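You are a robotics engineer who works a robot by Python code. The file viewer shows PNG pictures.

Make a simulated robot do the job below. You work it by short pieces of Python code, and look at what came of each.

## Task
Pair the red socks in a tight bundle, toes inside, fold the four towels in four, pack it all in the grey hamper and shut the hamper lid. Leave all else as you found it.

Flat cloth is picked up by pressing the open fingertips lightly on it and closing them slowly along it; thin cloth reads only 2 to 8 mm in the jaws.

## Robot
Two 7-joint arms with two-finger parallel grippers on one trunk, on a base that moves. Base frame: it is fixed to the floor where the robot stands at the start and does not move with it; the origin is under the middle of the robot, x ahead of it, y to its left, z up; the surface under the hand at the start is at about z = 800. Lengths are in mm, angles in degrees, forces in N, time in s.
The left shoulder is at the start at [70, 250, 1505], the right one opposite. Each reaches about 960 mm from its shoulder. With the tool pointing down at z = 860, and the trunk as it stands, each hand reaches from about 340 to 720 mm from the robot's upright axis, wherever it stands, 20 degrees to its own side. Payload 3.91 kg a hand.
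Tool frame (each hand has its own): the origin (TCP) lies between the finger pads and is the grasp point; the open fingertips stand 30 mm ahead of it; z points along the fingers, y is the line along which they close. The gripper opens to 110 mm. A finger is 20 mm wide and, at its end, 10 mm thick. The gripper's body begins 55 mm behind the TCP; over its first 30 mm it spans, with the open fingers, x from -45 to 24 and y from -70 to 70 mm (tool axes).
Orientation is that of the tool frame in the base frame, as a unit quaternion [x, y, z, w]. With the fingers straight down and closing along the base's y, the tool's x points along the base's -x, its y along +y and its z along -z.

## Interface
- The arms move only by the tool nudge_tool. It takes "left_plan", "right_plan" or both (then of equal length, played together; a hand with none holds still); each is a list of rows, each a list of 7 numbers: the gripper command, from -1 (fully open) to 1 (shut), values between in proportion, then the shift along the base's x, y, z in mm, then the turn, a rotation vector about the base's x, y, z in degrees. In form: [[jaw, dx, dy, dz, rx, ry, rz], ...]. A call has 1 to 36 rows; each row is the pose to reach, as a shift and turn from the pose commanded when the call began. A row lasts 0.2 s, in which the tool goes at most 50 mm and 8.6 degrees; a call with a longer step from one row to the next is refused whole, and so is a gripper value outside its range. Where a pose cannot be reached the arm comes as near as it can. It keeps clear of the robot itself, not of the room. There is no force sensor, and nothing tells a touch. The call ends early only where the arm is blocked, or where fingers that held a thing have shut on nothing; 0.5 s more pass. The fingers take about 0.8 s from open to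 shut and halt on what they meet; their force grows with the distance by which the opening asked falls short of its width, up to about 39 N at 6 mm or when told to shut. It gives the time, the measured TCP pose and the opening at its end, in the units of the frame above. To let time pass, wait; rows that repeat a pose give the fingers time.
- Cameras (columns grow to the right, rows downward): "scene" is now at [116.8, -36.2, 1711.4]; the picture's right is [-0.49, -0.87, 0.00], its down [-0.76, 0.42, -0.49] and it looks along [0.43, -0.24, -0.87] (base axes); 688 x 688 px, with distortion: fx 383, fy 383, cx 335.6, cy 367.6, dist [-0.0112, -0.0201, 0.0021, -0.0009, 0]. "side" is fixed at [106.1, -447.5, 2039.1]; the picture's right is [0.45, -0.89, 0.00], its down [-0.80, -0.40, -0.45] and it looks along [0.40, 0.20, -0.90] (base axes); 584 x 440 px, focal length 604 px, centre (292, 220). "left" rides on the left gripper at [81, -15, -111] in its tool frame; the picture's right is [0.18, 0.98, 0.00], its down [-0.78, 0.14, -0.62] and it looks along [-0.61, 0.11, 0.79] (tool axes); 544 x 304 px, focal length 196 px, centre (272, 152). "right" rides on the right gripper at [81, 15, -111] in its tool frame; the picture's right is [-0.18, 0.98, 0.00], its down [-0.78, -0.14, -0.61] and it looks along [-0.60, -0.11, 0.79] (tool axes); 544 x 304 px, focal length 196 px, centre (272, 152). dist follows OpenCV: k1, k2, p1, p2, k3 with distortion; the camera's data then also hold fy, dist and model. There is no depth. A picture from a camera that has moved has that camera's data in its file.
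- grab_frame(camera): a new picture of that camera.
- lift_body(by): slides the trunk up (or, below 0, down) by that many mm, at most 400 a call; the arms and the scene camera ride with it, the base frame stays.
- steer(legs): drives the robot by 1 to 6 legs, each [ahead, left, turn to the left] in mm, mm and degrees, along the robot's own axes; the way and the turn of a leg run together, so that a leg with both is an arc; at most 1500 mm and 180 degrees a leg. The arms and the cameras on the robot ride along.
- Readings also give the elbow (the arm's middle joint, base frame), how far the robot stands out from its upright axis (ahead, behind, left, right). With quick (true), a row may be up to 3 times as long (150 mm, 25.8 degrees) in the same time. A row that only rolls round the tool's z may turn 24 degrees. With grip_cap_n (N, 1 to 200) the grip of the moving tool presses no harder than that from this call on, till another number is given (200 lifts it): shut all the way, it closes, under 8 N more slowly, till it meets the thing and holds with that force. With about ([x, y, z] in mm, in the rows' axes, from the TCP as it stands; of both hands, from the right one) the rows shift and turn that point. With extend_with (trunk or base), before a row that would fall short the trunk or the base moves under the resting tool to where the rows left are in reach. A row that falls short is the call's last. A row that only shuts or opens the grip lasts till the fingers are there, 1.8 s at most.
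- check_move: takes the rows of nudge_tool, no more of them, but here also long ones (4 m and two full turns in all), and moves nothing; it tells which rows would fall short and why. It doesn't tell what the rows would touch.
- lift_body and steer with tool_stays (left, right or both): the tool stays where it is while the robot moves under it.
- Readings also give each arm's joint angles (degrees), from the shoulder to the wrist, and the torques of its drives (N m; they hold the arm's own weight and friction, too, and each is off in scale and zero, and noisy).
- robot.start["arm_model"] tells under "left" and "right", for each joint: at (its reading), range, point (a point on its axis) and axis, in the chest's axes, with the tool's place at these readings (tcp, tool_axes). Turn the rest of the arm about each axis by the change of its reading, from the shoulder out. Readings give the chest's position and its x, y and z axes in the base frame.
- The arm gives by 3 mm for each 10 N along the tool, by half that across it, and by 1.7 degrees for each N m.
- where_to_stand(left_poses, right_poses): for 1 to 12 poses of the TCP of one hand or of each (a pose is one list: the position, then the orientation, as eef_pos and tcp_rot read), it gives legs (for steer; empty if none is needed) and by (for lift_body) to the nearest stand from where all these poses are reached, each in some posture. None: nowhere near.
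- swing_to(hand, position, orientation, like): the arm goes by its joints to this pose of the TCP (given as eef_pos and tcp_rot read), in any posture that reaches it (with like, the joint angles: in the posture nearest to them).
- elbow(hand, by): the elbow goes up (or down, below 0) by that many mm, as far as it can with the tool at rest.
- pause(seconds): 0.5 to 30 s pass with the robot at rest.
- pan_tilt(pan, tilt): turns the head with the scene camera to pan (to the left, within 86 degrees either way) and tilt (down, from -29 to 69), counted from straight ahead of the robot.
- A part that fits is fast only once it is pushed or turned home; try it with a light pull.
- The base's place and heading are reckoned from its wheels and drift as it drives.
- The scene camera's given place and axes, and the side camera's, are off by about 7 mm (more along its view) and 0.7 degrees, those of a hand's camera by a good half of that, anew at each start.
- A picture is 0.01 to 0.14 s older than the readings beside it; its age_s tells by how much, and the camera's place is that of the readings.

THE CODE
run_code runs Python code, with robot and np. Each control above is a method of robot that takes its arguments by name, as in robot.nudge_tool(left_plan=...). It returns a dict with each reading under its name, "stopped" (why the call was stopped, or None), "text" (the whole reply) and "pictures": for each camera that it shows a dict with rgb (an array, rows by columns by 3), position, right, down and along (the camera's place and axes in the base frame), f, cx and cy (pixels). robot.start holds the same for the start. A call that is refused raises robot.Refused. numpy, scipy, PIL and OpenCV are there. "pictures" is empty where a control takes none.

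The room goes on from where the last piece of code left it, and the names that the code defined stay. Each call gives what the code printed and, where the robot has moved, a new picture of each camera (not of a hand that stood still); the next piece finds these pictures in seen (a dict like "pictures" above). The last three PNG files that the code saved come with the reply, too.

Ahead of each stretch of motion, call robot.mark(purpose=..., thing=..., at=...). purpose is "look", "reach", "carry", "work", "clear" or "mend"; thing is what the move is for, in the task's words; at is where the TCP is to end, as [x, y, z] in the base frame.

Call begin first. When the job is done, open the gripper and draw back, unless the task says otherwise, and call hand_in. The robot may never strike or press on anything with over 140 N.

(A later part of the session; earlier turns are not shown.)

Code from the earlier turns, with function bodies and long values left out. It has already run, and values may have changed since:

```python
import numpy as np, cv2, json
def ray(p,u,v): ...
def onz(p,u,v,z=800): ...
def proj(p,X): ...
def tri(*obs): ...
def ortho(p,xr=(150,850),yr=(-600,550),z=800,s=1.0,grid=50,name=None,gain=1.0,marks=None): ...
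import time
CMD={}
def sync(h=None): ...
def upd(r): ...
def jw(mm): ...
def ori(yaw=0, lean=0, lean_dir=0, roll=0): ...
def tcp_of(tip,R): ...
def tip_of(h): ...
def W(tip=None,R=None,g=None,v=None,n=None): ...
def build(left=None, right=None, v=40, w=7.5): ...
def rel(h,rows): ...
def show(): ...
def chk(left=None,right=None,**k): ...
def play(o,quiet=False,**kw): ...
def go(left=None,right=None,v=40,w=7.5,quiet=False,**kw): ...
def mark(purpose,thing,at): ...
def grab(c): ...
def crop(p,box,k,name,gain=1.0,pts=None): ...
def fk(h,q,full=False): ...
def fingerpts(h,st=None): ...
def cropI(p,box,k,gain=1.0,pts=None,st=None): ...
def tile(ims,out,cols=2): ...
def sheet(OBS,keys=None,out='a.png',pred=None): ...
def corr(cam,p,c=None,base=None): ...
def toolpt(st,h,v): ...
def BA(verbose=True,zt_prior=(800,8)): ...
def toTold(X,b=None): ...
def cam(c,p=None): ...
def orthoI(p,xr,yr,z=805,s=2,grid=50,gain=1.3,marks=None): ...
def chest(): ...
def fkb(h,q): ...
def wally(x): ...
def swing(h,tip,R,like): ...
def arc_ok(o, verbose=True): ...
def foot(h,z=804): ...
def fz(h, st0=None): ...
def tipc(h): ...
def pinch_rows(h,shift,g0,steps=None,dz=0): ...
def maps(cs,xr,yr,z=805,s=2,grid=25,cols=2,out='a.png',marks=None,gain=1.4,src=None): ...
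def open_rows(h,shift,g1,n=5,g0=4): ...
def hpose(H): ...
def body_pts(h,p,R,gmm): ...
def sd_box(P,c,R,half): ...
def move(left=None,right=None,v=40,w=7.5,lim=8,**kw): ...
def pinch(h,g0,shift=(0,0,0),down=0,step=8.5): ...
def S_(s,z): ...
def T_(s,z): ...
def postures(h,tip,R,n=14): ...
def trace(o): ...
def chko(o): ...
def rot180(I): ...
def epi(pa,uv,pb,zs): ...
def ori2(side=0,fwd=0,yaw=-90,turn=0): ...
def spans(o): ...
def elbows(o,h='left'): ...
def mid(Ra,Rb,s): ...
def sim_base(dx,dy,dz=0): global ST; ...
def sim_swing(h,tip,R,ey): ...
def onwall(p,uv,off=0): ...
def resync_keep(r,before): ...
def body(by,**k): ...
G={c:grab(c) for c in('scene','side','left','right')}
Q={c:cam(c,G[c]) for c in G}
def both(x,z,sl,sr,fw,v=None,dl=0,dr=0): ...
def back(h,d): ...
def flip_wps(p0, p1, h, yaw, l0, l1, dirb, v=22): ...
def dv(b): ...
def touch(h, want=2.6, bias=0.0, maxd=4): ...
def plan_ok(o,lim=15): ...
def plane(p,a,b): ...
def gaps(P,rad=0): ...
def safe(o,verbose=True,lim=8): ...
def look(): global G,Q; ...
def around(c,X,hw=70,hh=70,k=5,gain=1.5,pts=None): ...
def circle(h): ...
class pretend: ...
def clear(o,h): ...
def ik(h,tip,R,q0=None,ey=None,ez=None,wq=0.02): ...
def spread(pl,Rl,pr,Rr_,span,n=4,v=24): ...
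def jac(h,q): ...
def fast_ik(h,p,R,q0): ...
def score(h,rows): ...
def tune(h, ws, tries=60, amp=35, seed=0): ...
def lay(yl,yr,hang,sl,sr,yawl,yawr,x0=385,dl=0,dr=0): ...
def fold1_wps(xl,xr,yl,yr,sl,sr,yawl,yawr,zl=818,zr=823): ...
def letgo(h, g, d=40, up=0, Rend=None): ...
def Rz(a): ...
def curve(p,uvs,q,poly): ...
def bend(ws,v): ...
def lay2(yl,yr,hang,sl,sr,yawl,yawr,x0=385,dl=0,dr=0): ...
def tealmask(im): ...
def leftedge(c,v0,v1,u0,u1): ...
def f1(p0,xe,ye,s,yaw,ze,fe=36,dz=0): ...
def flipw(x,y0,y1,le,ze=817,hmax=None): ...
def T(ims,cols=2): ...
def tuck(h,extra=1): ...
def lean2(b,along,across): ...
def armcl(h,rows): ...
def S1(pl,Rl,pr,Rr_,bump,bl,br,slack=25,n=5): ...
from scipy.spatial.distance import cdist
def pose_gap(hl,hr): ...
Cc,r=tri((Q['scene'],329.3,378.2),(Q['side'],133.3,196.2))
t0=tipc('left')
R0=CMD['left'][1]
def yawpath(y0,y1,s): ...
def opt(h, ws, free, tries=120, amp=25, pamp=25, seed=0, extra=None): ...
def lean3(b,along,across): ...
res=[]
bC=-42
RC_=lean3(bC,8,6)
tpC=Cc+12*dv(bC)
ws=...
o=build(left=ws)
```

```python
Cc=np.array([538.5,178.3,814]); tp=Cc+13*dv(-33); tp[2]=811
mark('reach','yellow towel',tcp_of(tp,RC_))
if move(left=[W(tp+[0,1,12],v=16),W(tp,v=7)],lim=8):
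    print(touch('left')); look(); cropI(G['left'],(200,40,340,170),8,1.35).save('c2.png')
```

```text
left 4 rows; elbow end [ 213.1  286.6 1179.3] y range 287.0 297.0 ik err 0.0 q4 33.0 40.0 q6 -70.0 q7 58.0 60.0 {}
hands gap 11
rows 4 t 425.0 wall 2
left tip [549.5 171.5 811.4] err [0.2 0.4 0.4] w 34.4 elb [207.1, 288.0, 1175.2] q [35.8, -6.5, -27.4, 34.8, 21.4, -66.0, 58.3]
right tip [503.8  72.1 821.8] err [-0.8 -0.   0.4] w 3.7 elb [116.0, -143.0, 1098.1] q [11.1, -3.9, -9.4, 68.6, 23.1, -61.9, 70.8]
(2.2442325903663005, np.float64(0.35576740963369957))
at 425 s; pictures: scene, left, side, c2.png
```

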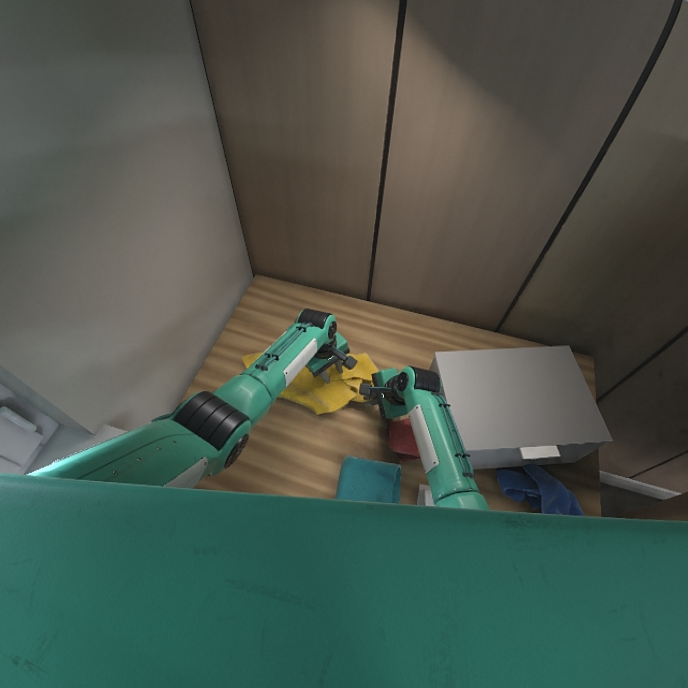

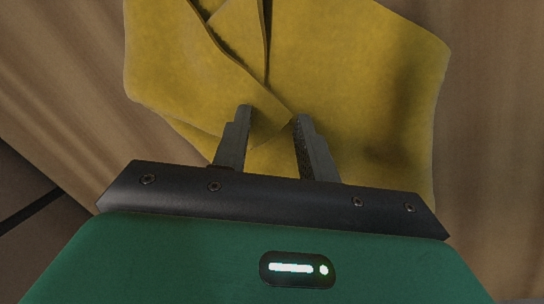

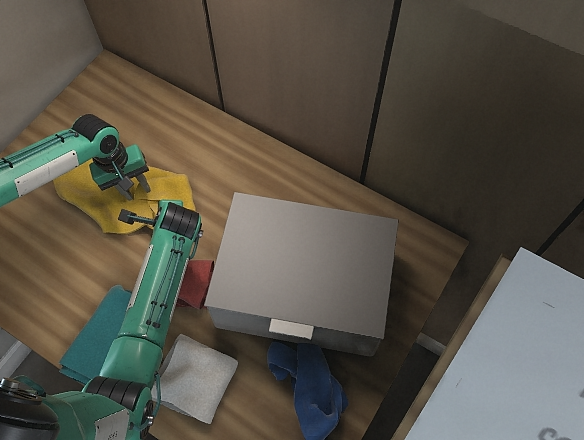

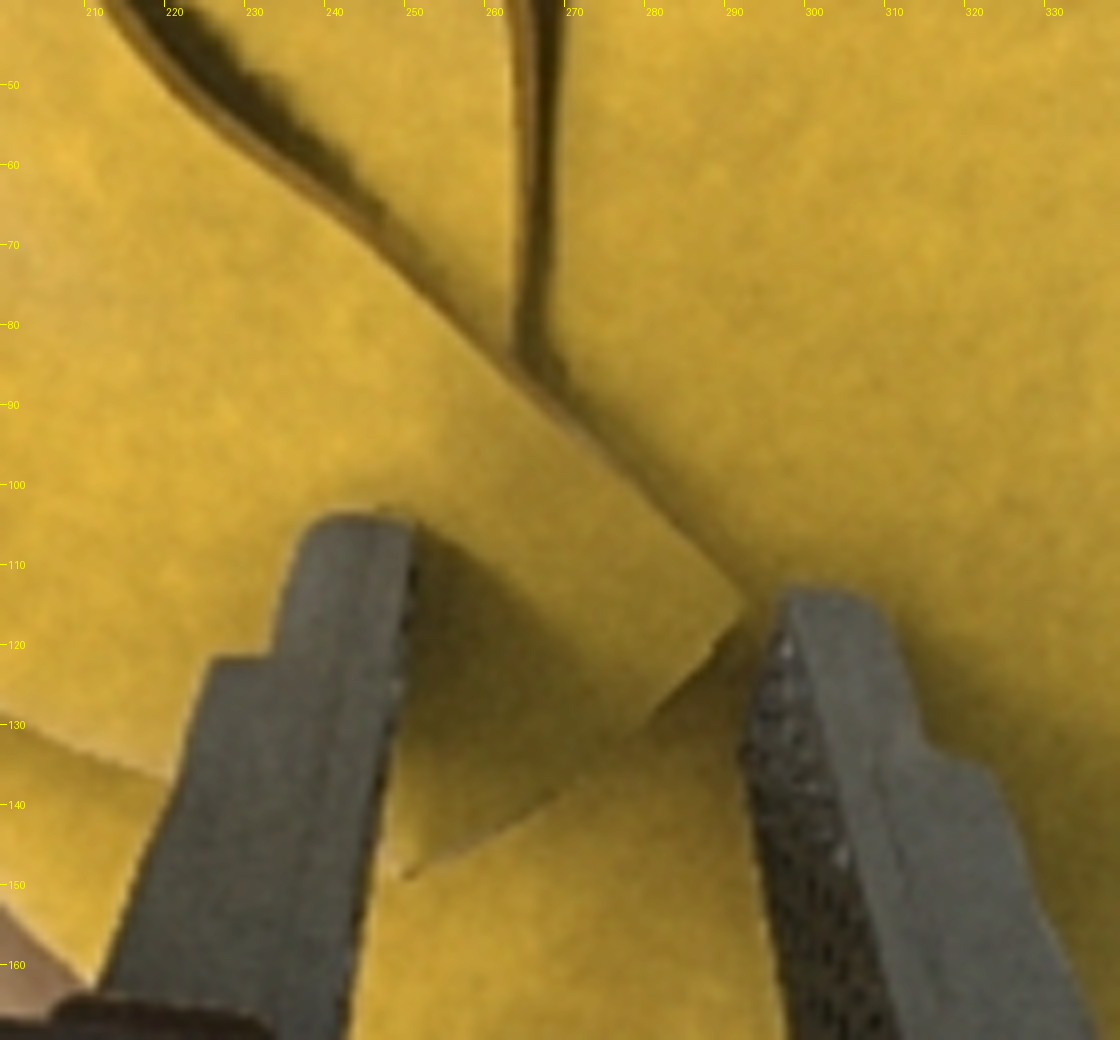

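```python
sx=RC_.apply([1,0,0])*[1,1,0]
mark('work','yellow towel',CMD['left'][0]+14*dv(bC))
play({'left':pinch('left',36,14*dv(bC)+3*sx+[0,0,-1.0],1.0,step=7)}); look(); cropI(G['left'],(200,40,340,170),8,1.35).save('c3.png')
```

```text
rows 6 t 426.6 wall 2
left tip [558.3 160.6 809.9] err [0.6 1.  0.9] w 4.3 elb [223.8, 275.0, 1191.2] q [39.0, -8.8, -27.1, 28.1, 21.5, -63.2, 57.8]
right tip [503.6  72.2 821.9] err [-1.   0.1  0.5] w 3.7 elb [116.0, -143.0, 1098.1] q [11.1, -3.9, -9.4, 68.5, 23.1, -61.9, 70.8]
at 427 s; pictures: scene, left, side, c3.png
```

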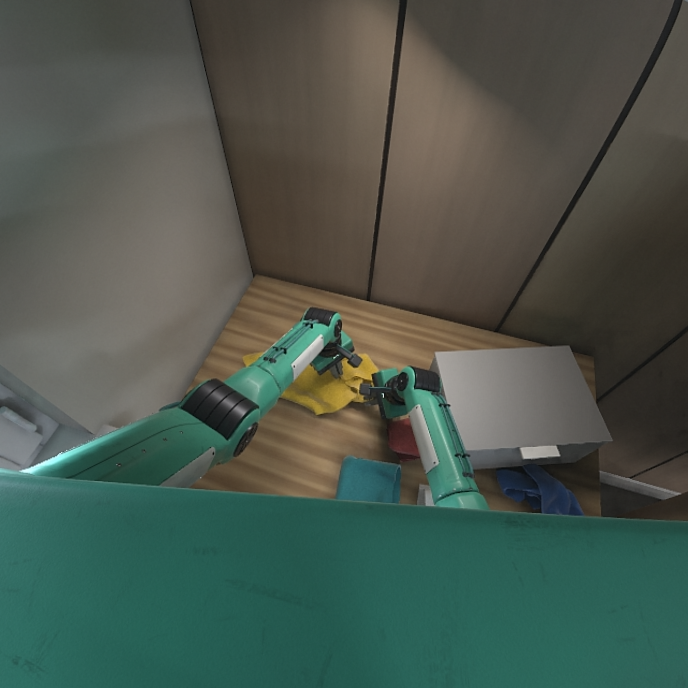

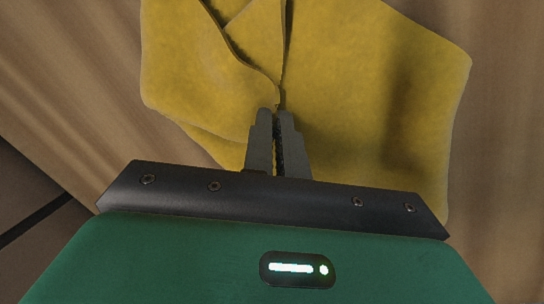

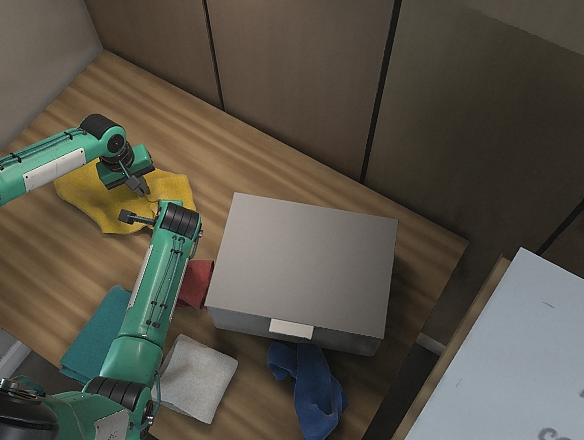

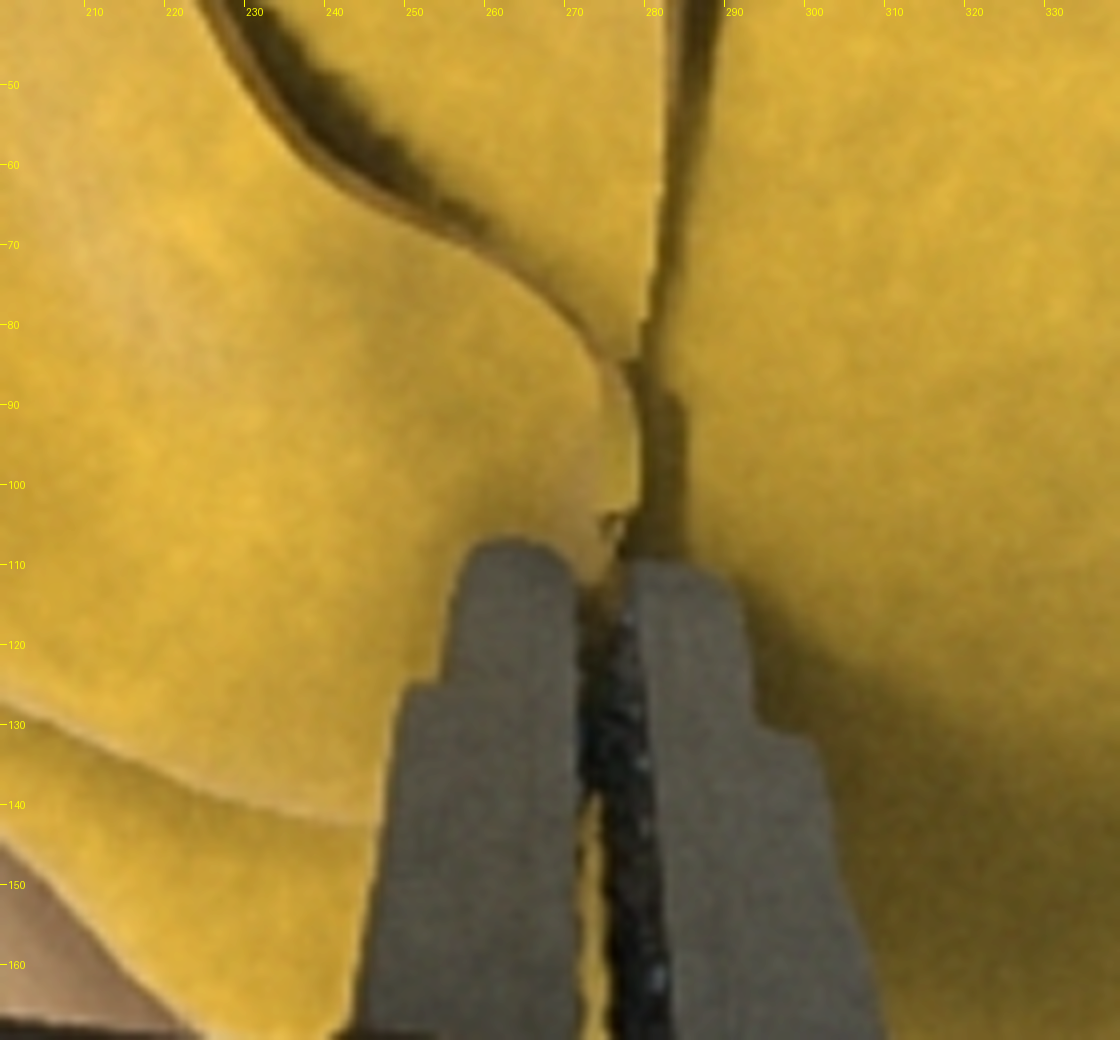

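```python
t0=tipc('left')
ws=[W(t0+[-1,4,20],v=12),W([540,222,895],ori(62,17,-60),v=20)]
mark('work','yellow towel',[540,222,925])
if move(left=ws,lim=5):
    look(); T([cropI(G['left'],(190,10,350,170),6,1.35),around('scene',tipc('left'),60,55,8,1.15)],2)
```

```text
left 7 rows; elbow end [ 143.3  338.1 1133.1] y range 278.0 338.0 ik err 0.0 q4 30.0 65.0 q6 -78.0 q7 58.0 70.0 {}
hands gap 14
rows 7 t 428.6 wall 3
left tip [540.2 222.9 895.8] err [0.2 0.8 0.8] w 4.3 elb [141.0, 345.1, 1132.8] q [25.4, 2.6, -22.3, 66.4, 24.3, -78.1, 71.6]
right tip [504.   72.2 821.7] err [-0.6  0.1  0.3] w 3.7 elb [116.0, -143.0, 1098.1] q [11.1, -3.9, -9.4, 68.5, 23.1, -61.8, 70.7]
at 429 s; pictures: scene, left, side, p37.png
```

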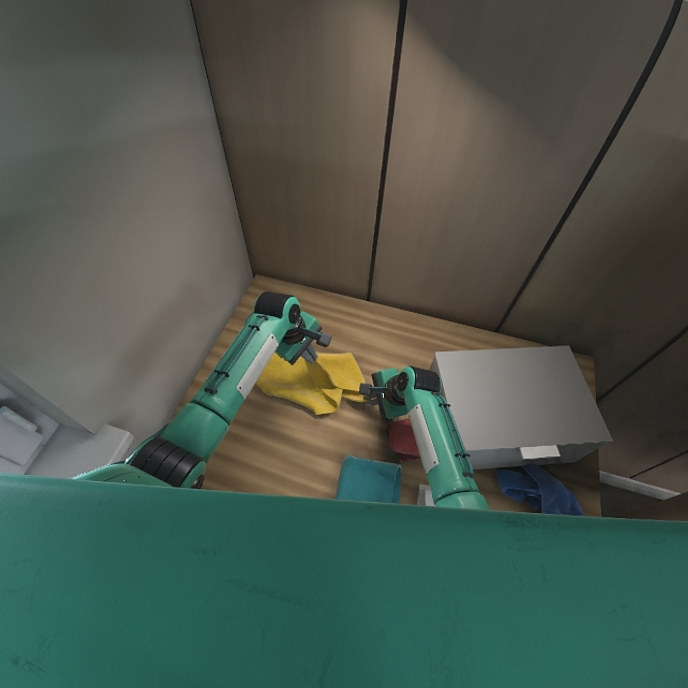

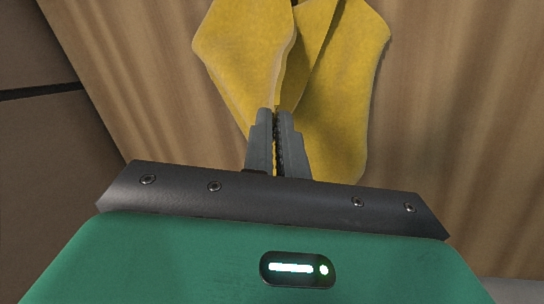

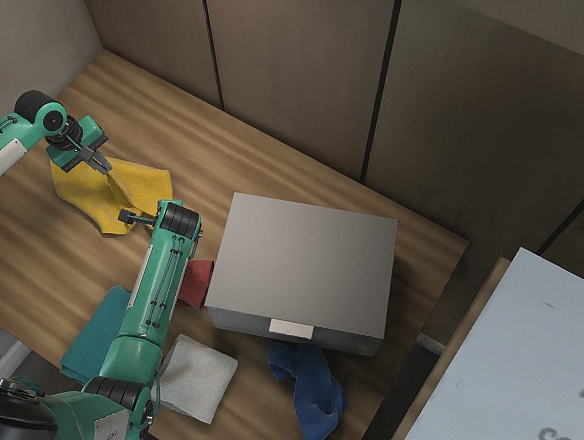

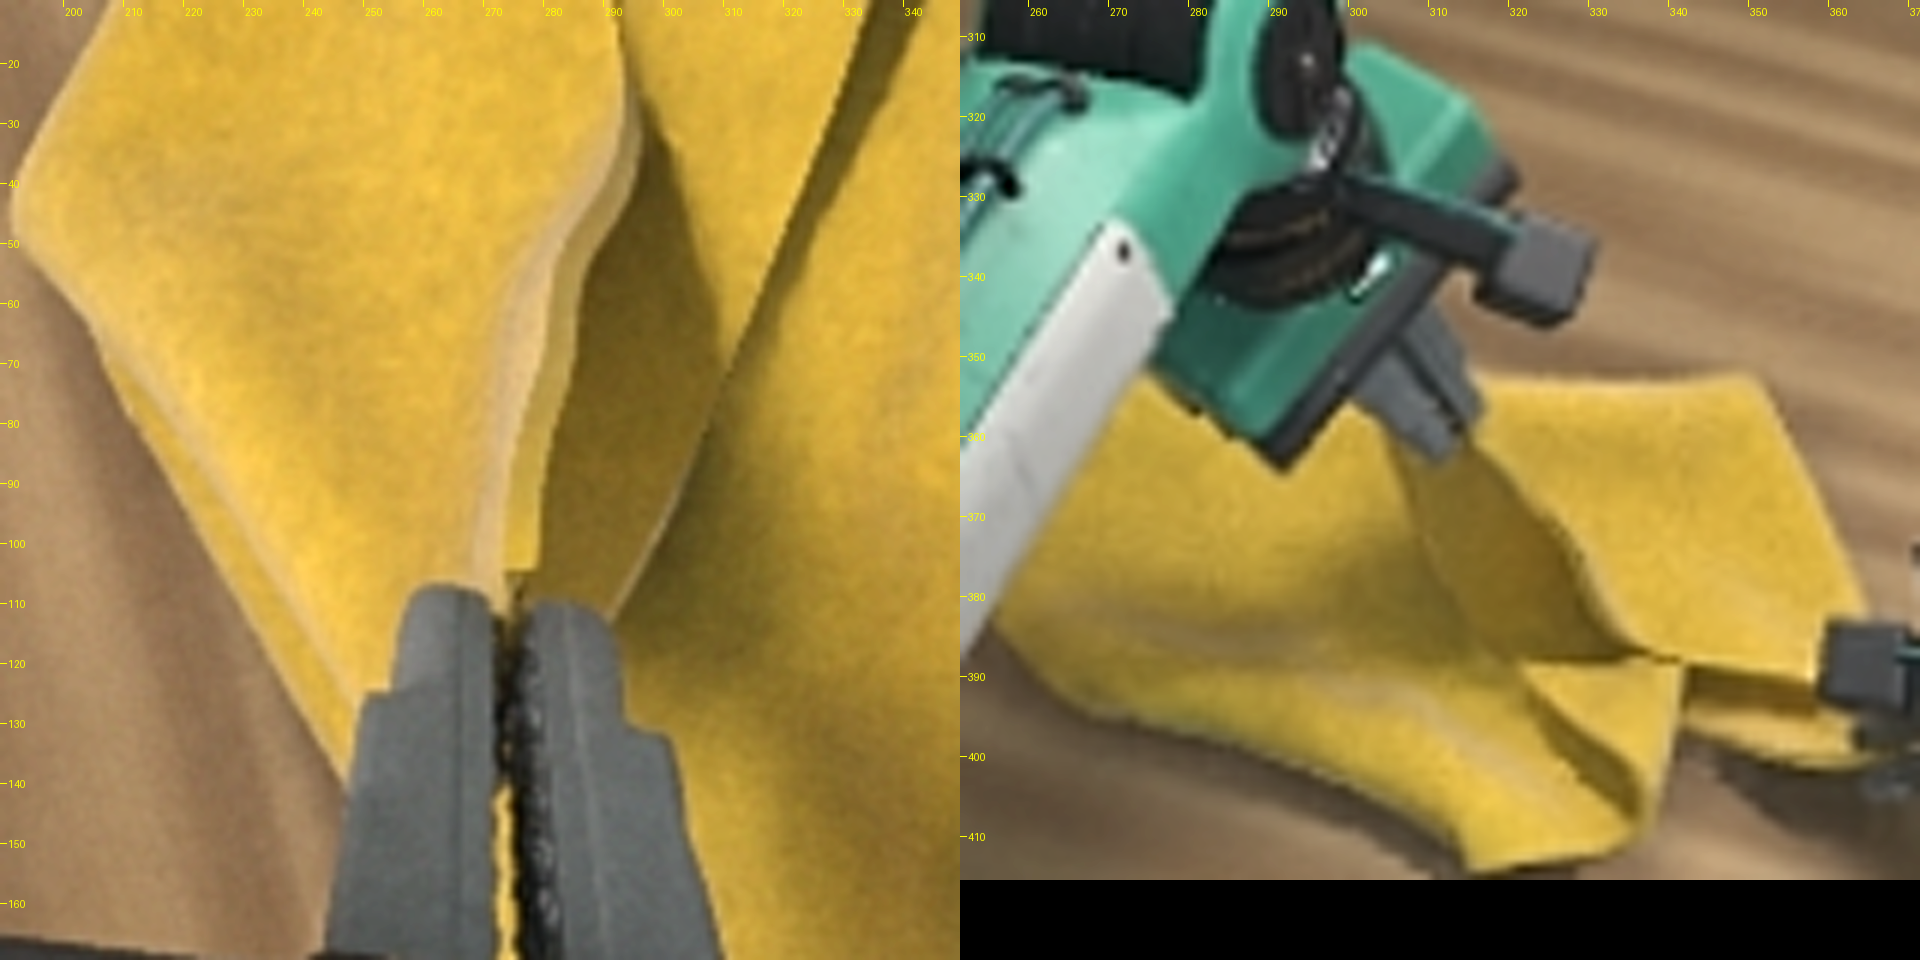

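```python
def oriyl(yaw,side,fwd): return ori2(side,fwd,yaw)
Lw=[W([528,252,965],ori2(-18,14,68),v=26),W([505,278,1060],ori2(-22,22,78),v=34),W([465,292,1165],ori2(-24,30,86),v=34),W([415,296,1252],ori2(-25,36,90),v=28)]
Rw=[W([505,88,900],ori2(24,18,-30),v=26),W([498,100,1020],ori2(22,26,12),v=34),W([465,105,1155],ori2(24,32,55),v=34),W([415,106,1256],ori2(25,36,90),v=28)]
Rw2=opt('right',Rw,[0,1,2],tries=120,amp=16,pamp=0)
o=build(Lw,Rw2,w=8.2); print(spans(o).round()); print(plan_ok(o,8))
```

```text
[[0. 0. 0. 0. 0. 0.]
 [0. 0. 0. 0. 0. 0.]] ({'cl': 45, 'ce': 148, 'err': np.float64(1.5), 'jm': np.float64(4.5), 'q6': 62, 'tot': 308, 'sw': 50, 'el': array([ 307., -306., 1228.]), 'q': array([ 44.,  26., -57., 133.,  28., -94., -15.])}, 21)
[173. 174. 176. 177. 178. 179. 180. 181. 181. 182. 183. 184. 185. 185. 186. 187. 188. 188. 189. 190. 190.]
left 21 rows; elbow end [  74.3  419.3 1119.3] y range 351.0 419.0 ik err 0.0 q4 69.0 131.0 q6 -105.0 q7 72.0 104.0 {}
right 21 rows; elbow end [ 307.4 -305.6 1228.4] y range -306.0 -149.0 ik err 0.0 q4 71.0 133.0 q6 -94.0 q7 -15.0 67.0 {'hand-hamper': (43, 2)}
check: every row is in reach
True
at 429 s; pictures: scene, side
```

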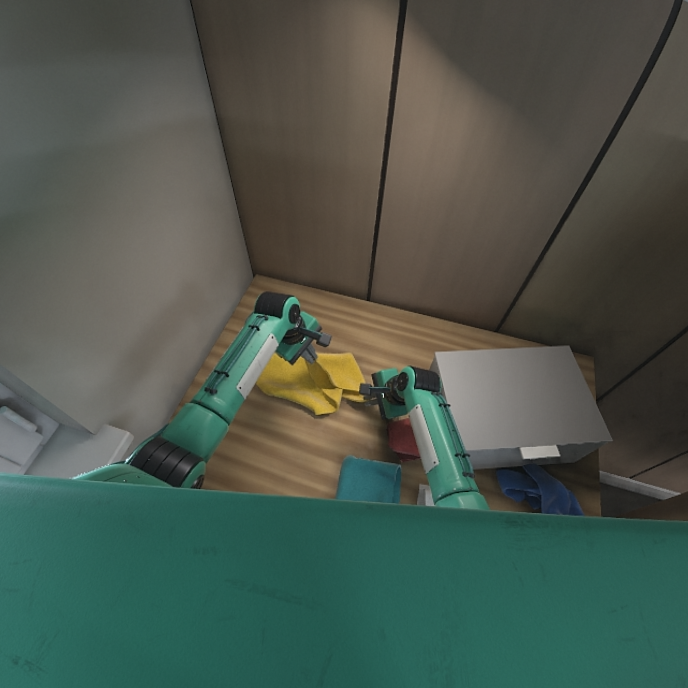

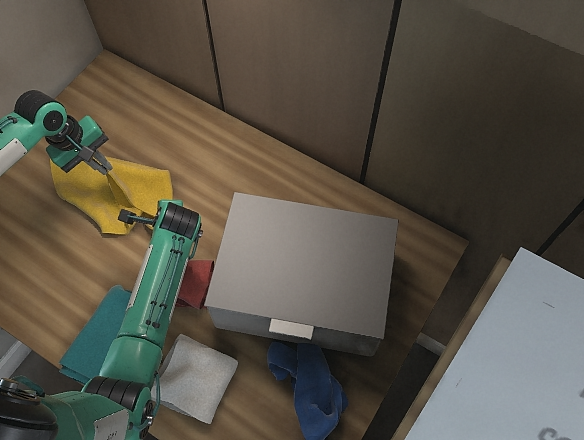

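```python
mark('carry','yellow towel',o['left'][-1][0]); play(o); look()
T([cropI(G['scene'],(200,220,460,480),3,1.1),cropI(G['side'],(0,90,260,350),3,1.1)],2)
```

```text
rows 21 t 433.9 wall 7
left tip [ 414.7  297.3 1252. ] err [-0.3  1.2  0. ] w 4.0 elb [65.9, 453.2, 1129.0] q [17.0, 18.9, -4.3, 131.4, 46.9, -101.6, 108.0]
right tip [ 415.9  106.1 1256.9] err [1.  0.1 1. ] w 2.5 elb [308.0, -305.1, 1228.0] q [43.9, 25.3, -56.4, 133.5, 27.9, -94.8, -14.6]
at 434 s; pictures: scene, right, left, side, p38.png
```

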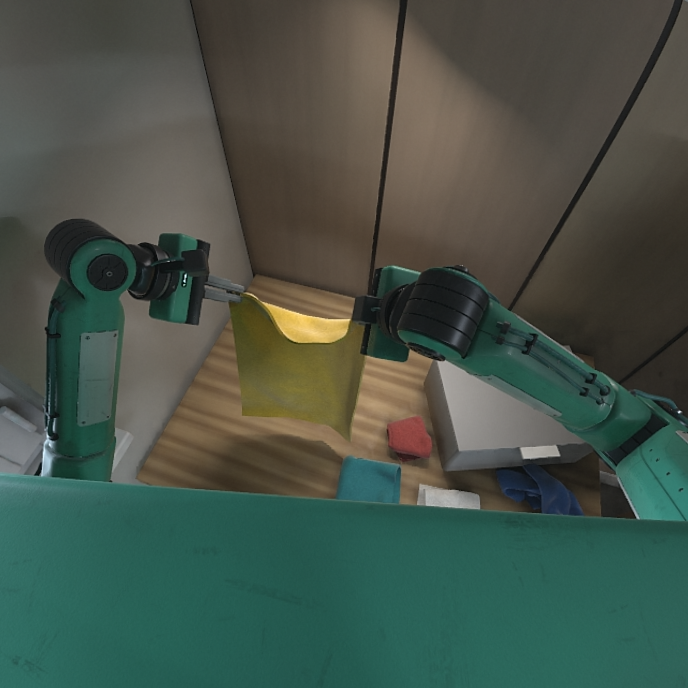

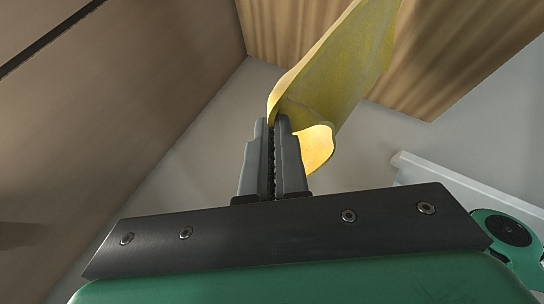

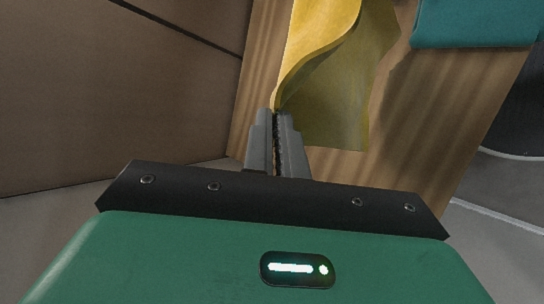

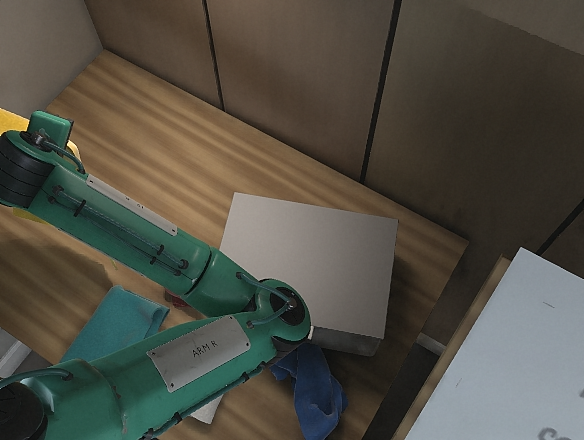

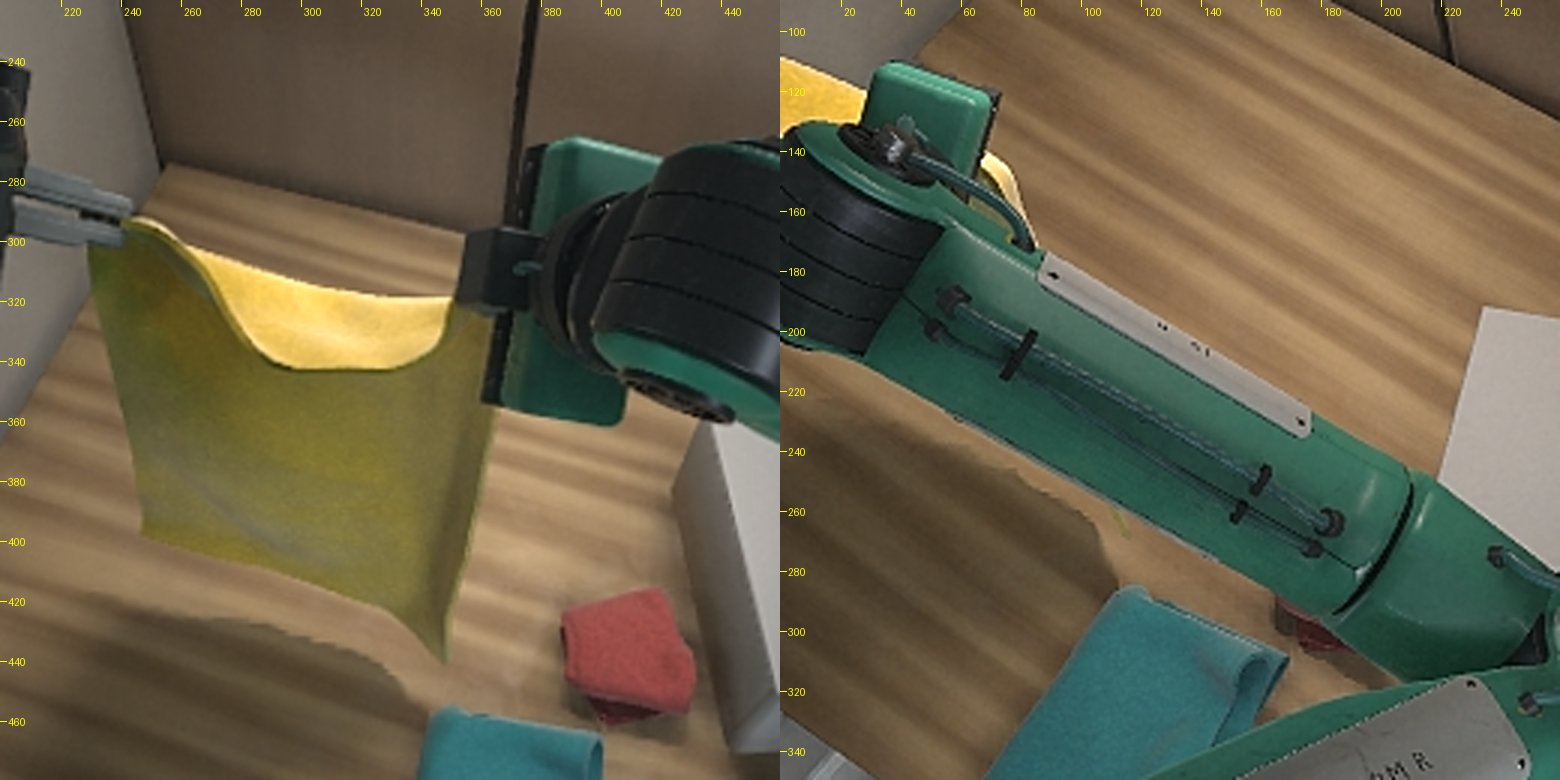

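```python
T([cropI(G['left'],(250,0,430,170),5,1.5),cropI(G['right'],(240,0,430,190),5,1.3)],2)
Bb=tri((Q['scene'],247,398),(Q['left'],368,151)); Ab=tri((Q['scene'],348,441),(Q['left'],402,40)); print(Bb,Ab)
E=[(243,292),(255,295),(268,311),(278,330),(290,341),(310,343),(332,342),(345,335),(351,318)]
for z0 in(1225,1240):
    P=np.array([onz(Q['scene'],u,v,z0+(1254-z0)*(abs(i-4.5)/4.5)**2) for i,(u,v) in enumerate(E)]); P=np.r_[[tip_of('left')],P,[tip_of('right')]]; print(P.round().tolist(),np.linalg.norm(np.diff(P,axis=0),axis=1).sum())
```

```text
(array([365.3, 331.5, 975.8]), [10.4, 10.4]) (array([362.3, 100.4, 857.5]), [3.9, 3.9])
[[415.0, 297.0, 1252.0], [423.0, 292.0, 1254.0], [430.0, 277.0, 1243.0], [409.0, 250.0, 1234.0], [380.0, 226.0, 1228.0], [366.0, 202.0, 1225.0], [369.0, 172.0, 1225.0], [376.0, 139.0, 1228.0], [389.0, 121.0, 1234.0], [416.0, 117.0, 1243.0], [416.0, 106.0, 1257.0]] 265.9135294826042
[[415.0, 297.0, 1252.0], [423.0, 292.0, 1254.0], [425.0, 274.0, 1248.0], [401.0, 246.0, 1244.0], [371.0, 221.0, 1242.0], [356.0, 198.0, 1240.0], [359.0, 168.0, 1240.0], [367.0, 137.0, 1242.0], [381.0, 120.0, 1244.0], [412.0, 117.0, 1248.0], [416.0, 106.0, 1257.0]] 262.83872129812187
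at 434 s; pictures: p39.png
```

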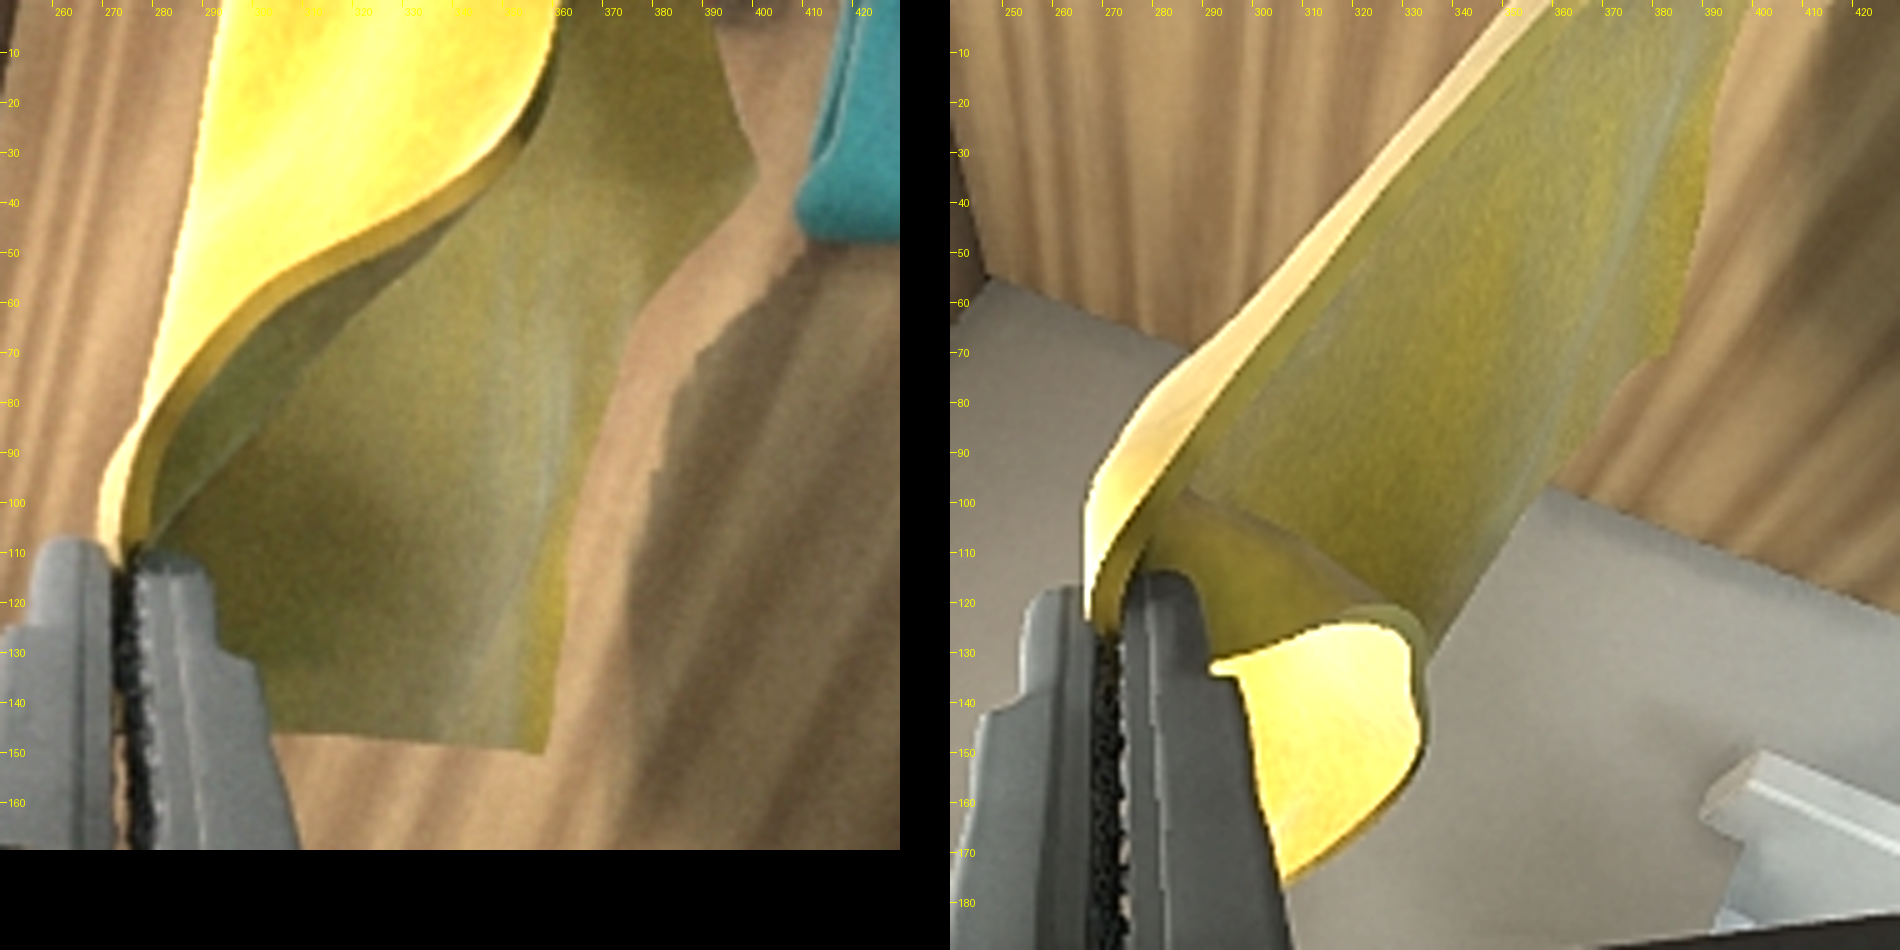

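```python
print(tri((Q['scene'],247,398),(Q['left'],358,150),(Q['right'],381.5,70)),tri((Q['scene'],348,441),(Q['left'],401.5,33)),tri((Q['scene'],348,441),(Q['side'],116,269)))
print(tri((Q['scene'],329,423),(Q['left'],378,62)))
```

```text
(array([390.3, 346.7, 901.6]), [11.9, 7.6, 9.4]) (array([361.6,  96.2, 872.6]), [2.1, 2.1]) (array([367.7,  98.2, 850.9]), [0.3, 0.3])
(array([395.2, 150.7, 867.1]), [1.2, 1.2])
at 434 s; pictures: none, as the robot has not moved
```

```python
time.sleep(2); look()
T([cropI(G['scene'],(220,360,370,460),6,1.4),cropI(G['left'],(290,0,430,170),5,1.5),cropI(G['right'],(320,0,430,130),6,1.4)],2)
```

```text
at 438 s; pictures: p40.png
```

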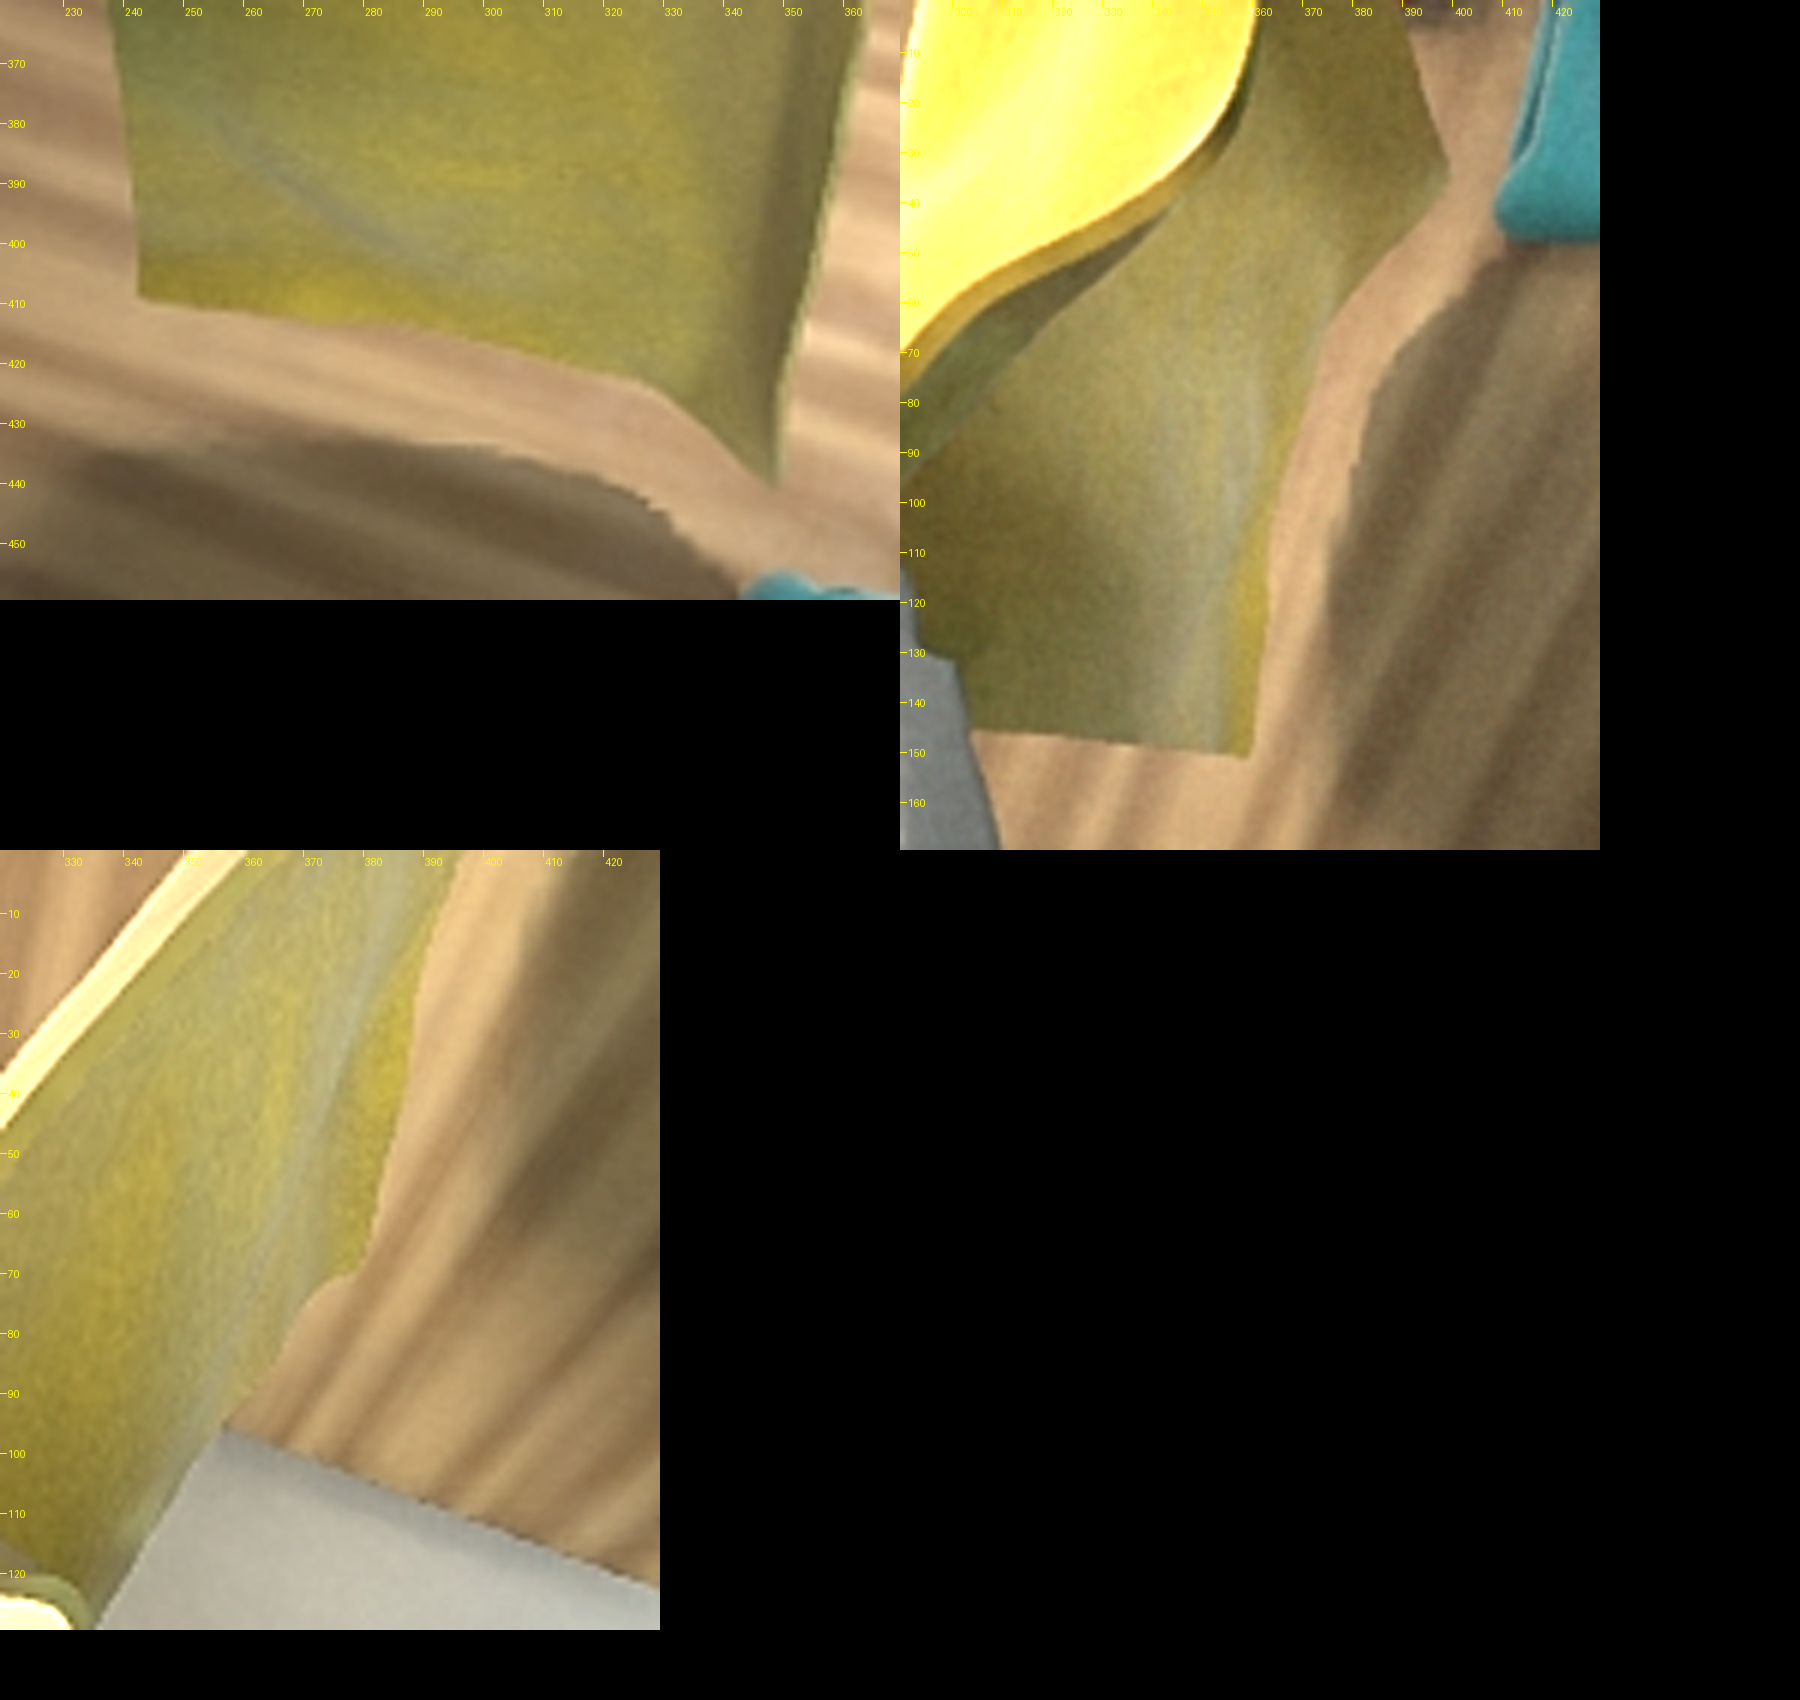

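```python
Bb=tri((Q['scene'],242.5,409),(Q['left'],360,151),(Q['right'],380,70)); Ab=tri((Q['scene'],348.5,440.5),(Q['left'],399.5,34)); Mb=tri((Q['scene'],328,424),(Q['left'],377,62)); print(Bb,Ab,Mb,np.linalg.norm(Bb[0]-Mb[0])+np.linalg.norm(Ab[0]-Mb[0]))
```

```text
(array([385.2, 357.4, 877.4]), [1.1, 2.6, 3.6]) (array([365.1,  95.6, 866.5]), [1.9, 1.9]) (array([395.8, 151.3, 863.4]), [1.1, 1.1]) 270.5223932376327
at 438 s; pictures: none, as the robot has not moved
```

```python
def lay3(yl,yr,hang,sl,sr,yawl,yawr,x0,dr=4):
    zt=800+hang; k=hang/380
    P=[(0,14,34,16),(45,-2,32,22),(100,-22,28,28),(160,-64,24,32),(222,-132,18,32),(268,-200,12,26)]
    return [W([x0+a*k,yl,zt+b*k],ori2(sl,f,yawl),v=v) for a,b,f,v in P],[W([x0+a*k,yr,zt+b*k+dr],ori2(sr,f,yawr),v=v) for a,b,f,v in P]
Lw,Rw=lay3(336,96,383,-20,24,90,90,400)
o=build(Lw,Rw); print(spans(o).round()); print(plan_ok(o,8)); print(circle('left'),circle('right'))
```

```text
[207. 222. 233. 239. 240. 240. 240. 240. 240. 240. 240. 240. 240. 240. 240. 240. 240. 240.]
left 18 rows; elbow end [ 261.7  388.  1240. ] y range 388.0 469.0 ik err 0.0 q4 37.0 131.0 q6 -100.0 q7 81.0 106.0 {}
right 18 rows; elbow end [ 334.6 -213.2 1234.1] y range -332.0 -213.0 ik err 0.0 q4 55.0 134.0 q6 -93.0 q7 -58.0 -14.0 {}
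check: every row is in reach
True
left elbow [  65.7  454.7 1128.6] lowest [  88.6  342.3 1109.2]
right elbow [ 307.6 -302.7 1228.4] lowest [ 133.  -105.1 1108.9]
(array([  65.7,  454.7, 1128.6]), array([  88.6,  342.3, 1109.2])) (array([ 307.6, -302.7, 1228.4]), array([ 133. , -105.1, 1108.9]))
at 439 s; pictures: scene, side
```

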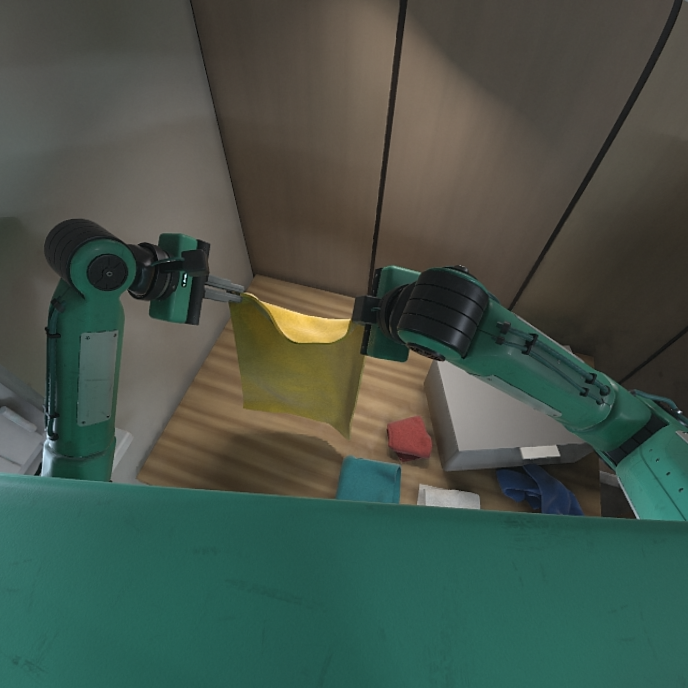

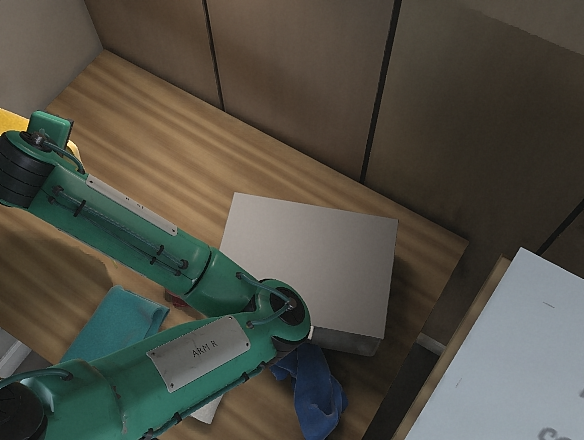

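```python
mark('work','yellow towel',CMD['left'][0]); tuck('left',5)
Lw,Rw=lay3(332,100,384,-20,24,90,90,400)
o=build(Lw,Rw)
if plan_ok(o,8):
    mark('work','yellow towel',o['left'][-1][0]); play(o); look()
    T([orthoI(Q['scene'],(330,730),(20,420),803,2),orthoI(Q['side'],(330,730),(20,420),803,2)],2)
```

```text
left elbow [  65.7  454.7 1128.6] lowest [  88.6  342.3 1109.2]
None [72.9, 416.0, 1119.0] [16.8, 13.1, -1.1, 131.3, 43.7, -106.0, 103.5]
left 17 rows; elbow end [ 262.5  377.1 1238.2] y range 377.0 430.0 ik err 0.0 q4 37.0 131.0 q6 -104.0 q7 80.0 102.0 {}
right 17 rows; elbow end [ 335.7 -209.7 1234.6] y range -327.0 -210.0 ik err 0.0 q4 54.0 134.0 q6 -93.0 q7 -58.0 -14.0 {}
check: every row is in reach
rows 17 t 444.5 wall 8
left tip [671.8 332.8 982.2] err [0.9 0.8 0.2] w 4.0 elb [255.9, 387.9, 1233.9] q [48.0, 6.1, -16.8, 39.6, 37.8, -75.4, 82.1]
right tip [671.6 100.6 986.5] err [0.8 0.4 0.5] w 2.5 elb [334.8, -218.1, 1234.1] q [48.5, 12.9, -53.9, 56.3, 56.6, -60.4, -56.5]
at 445 s; pictures: scene, right, left, side, p41.png
```

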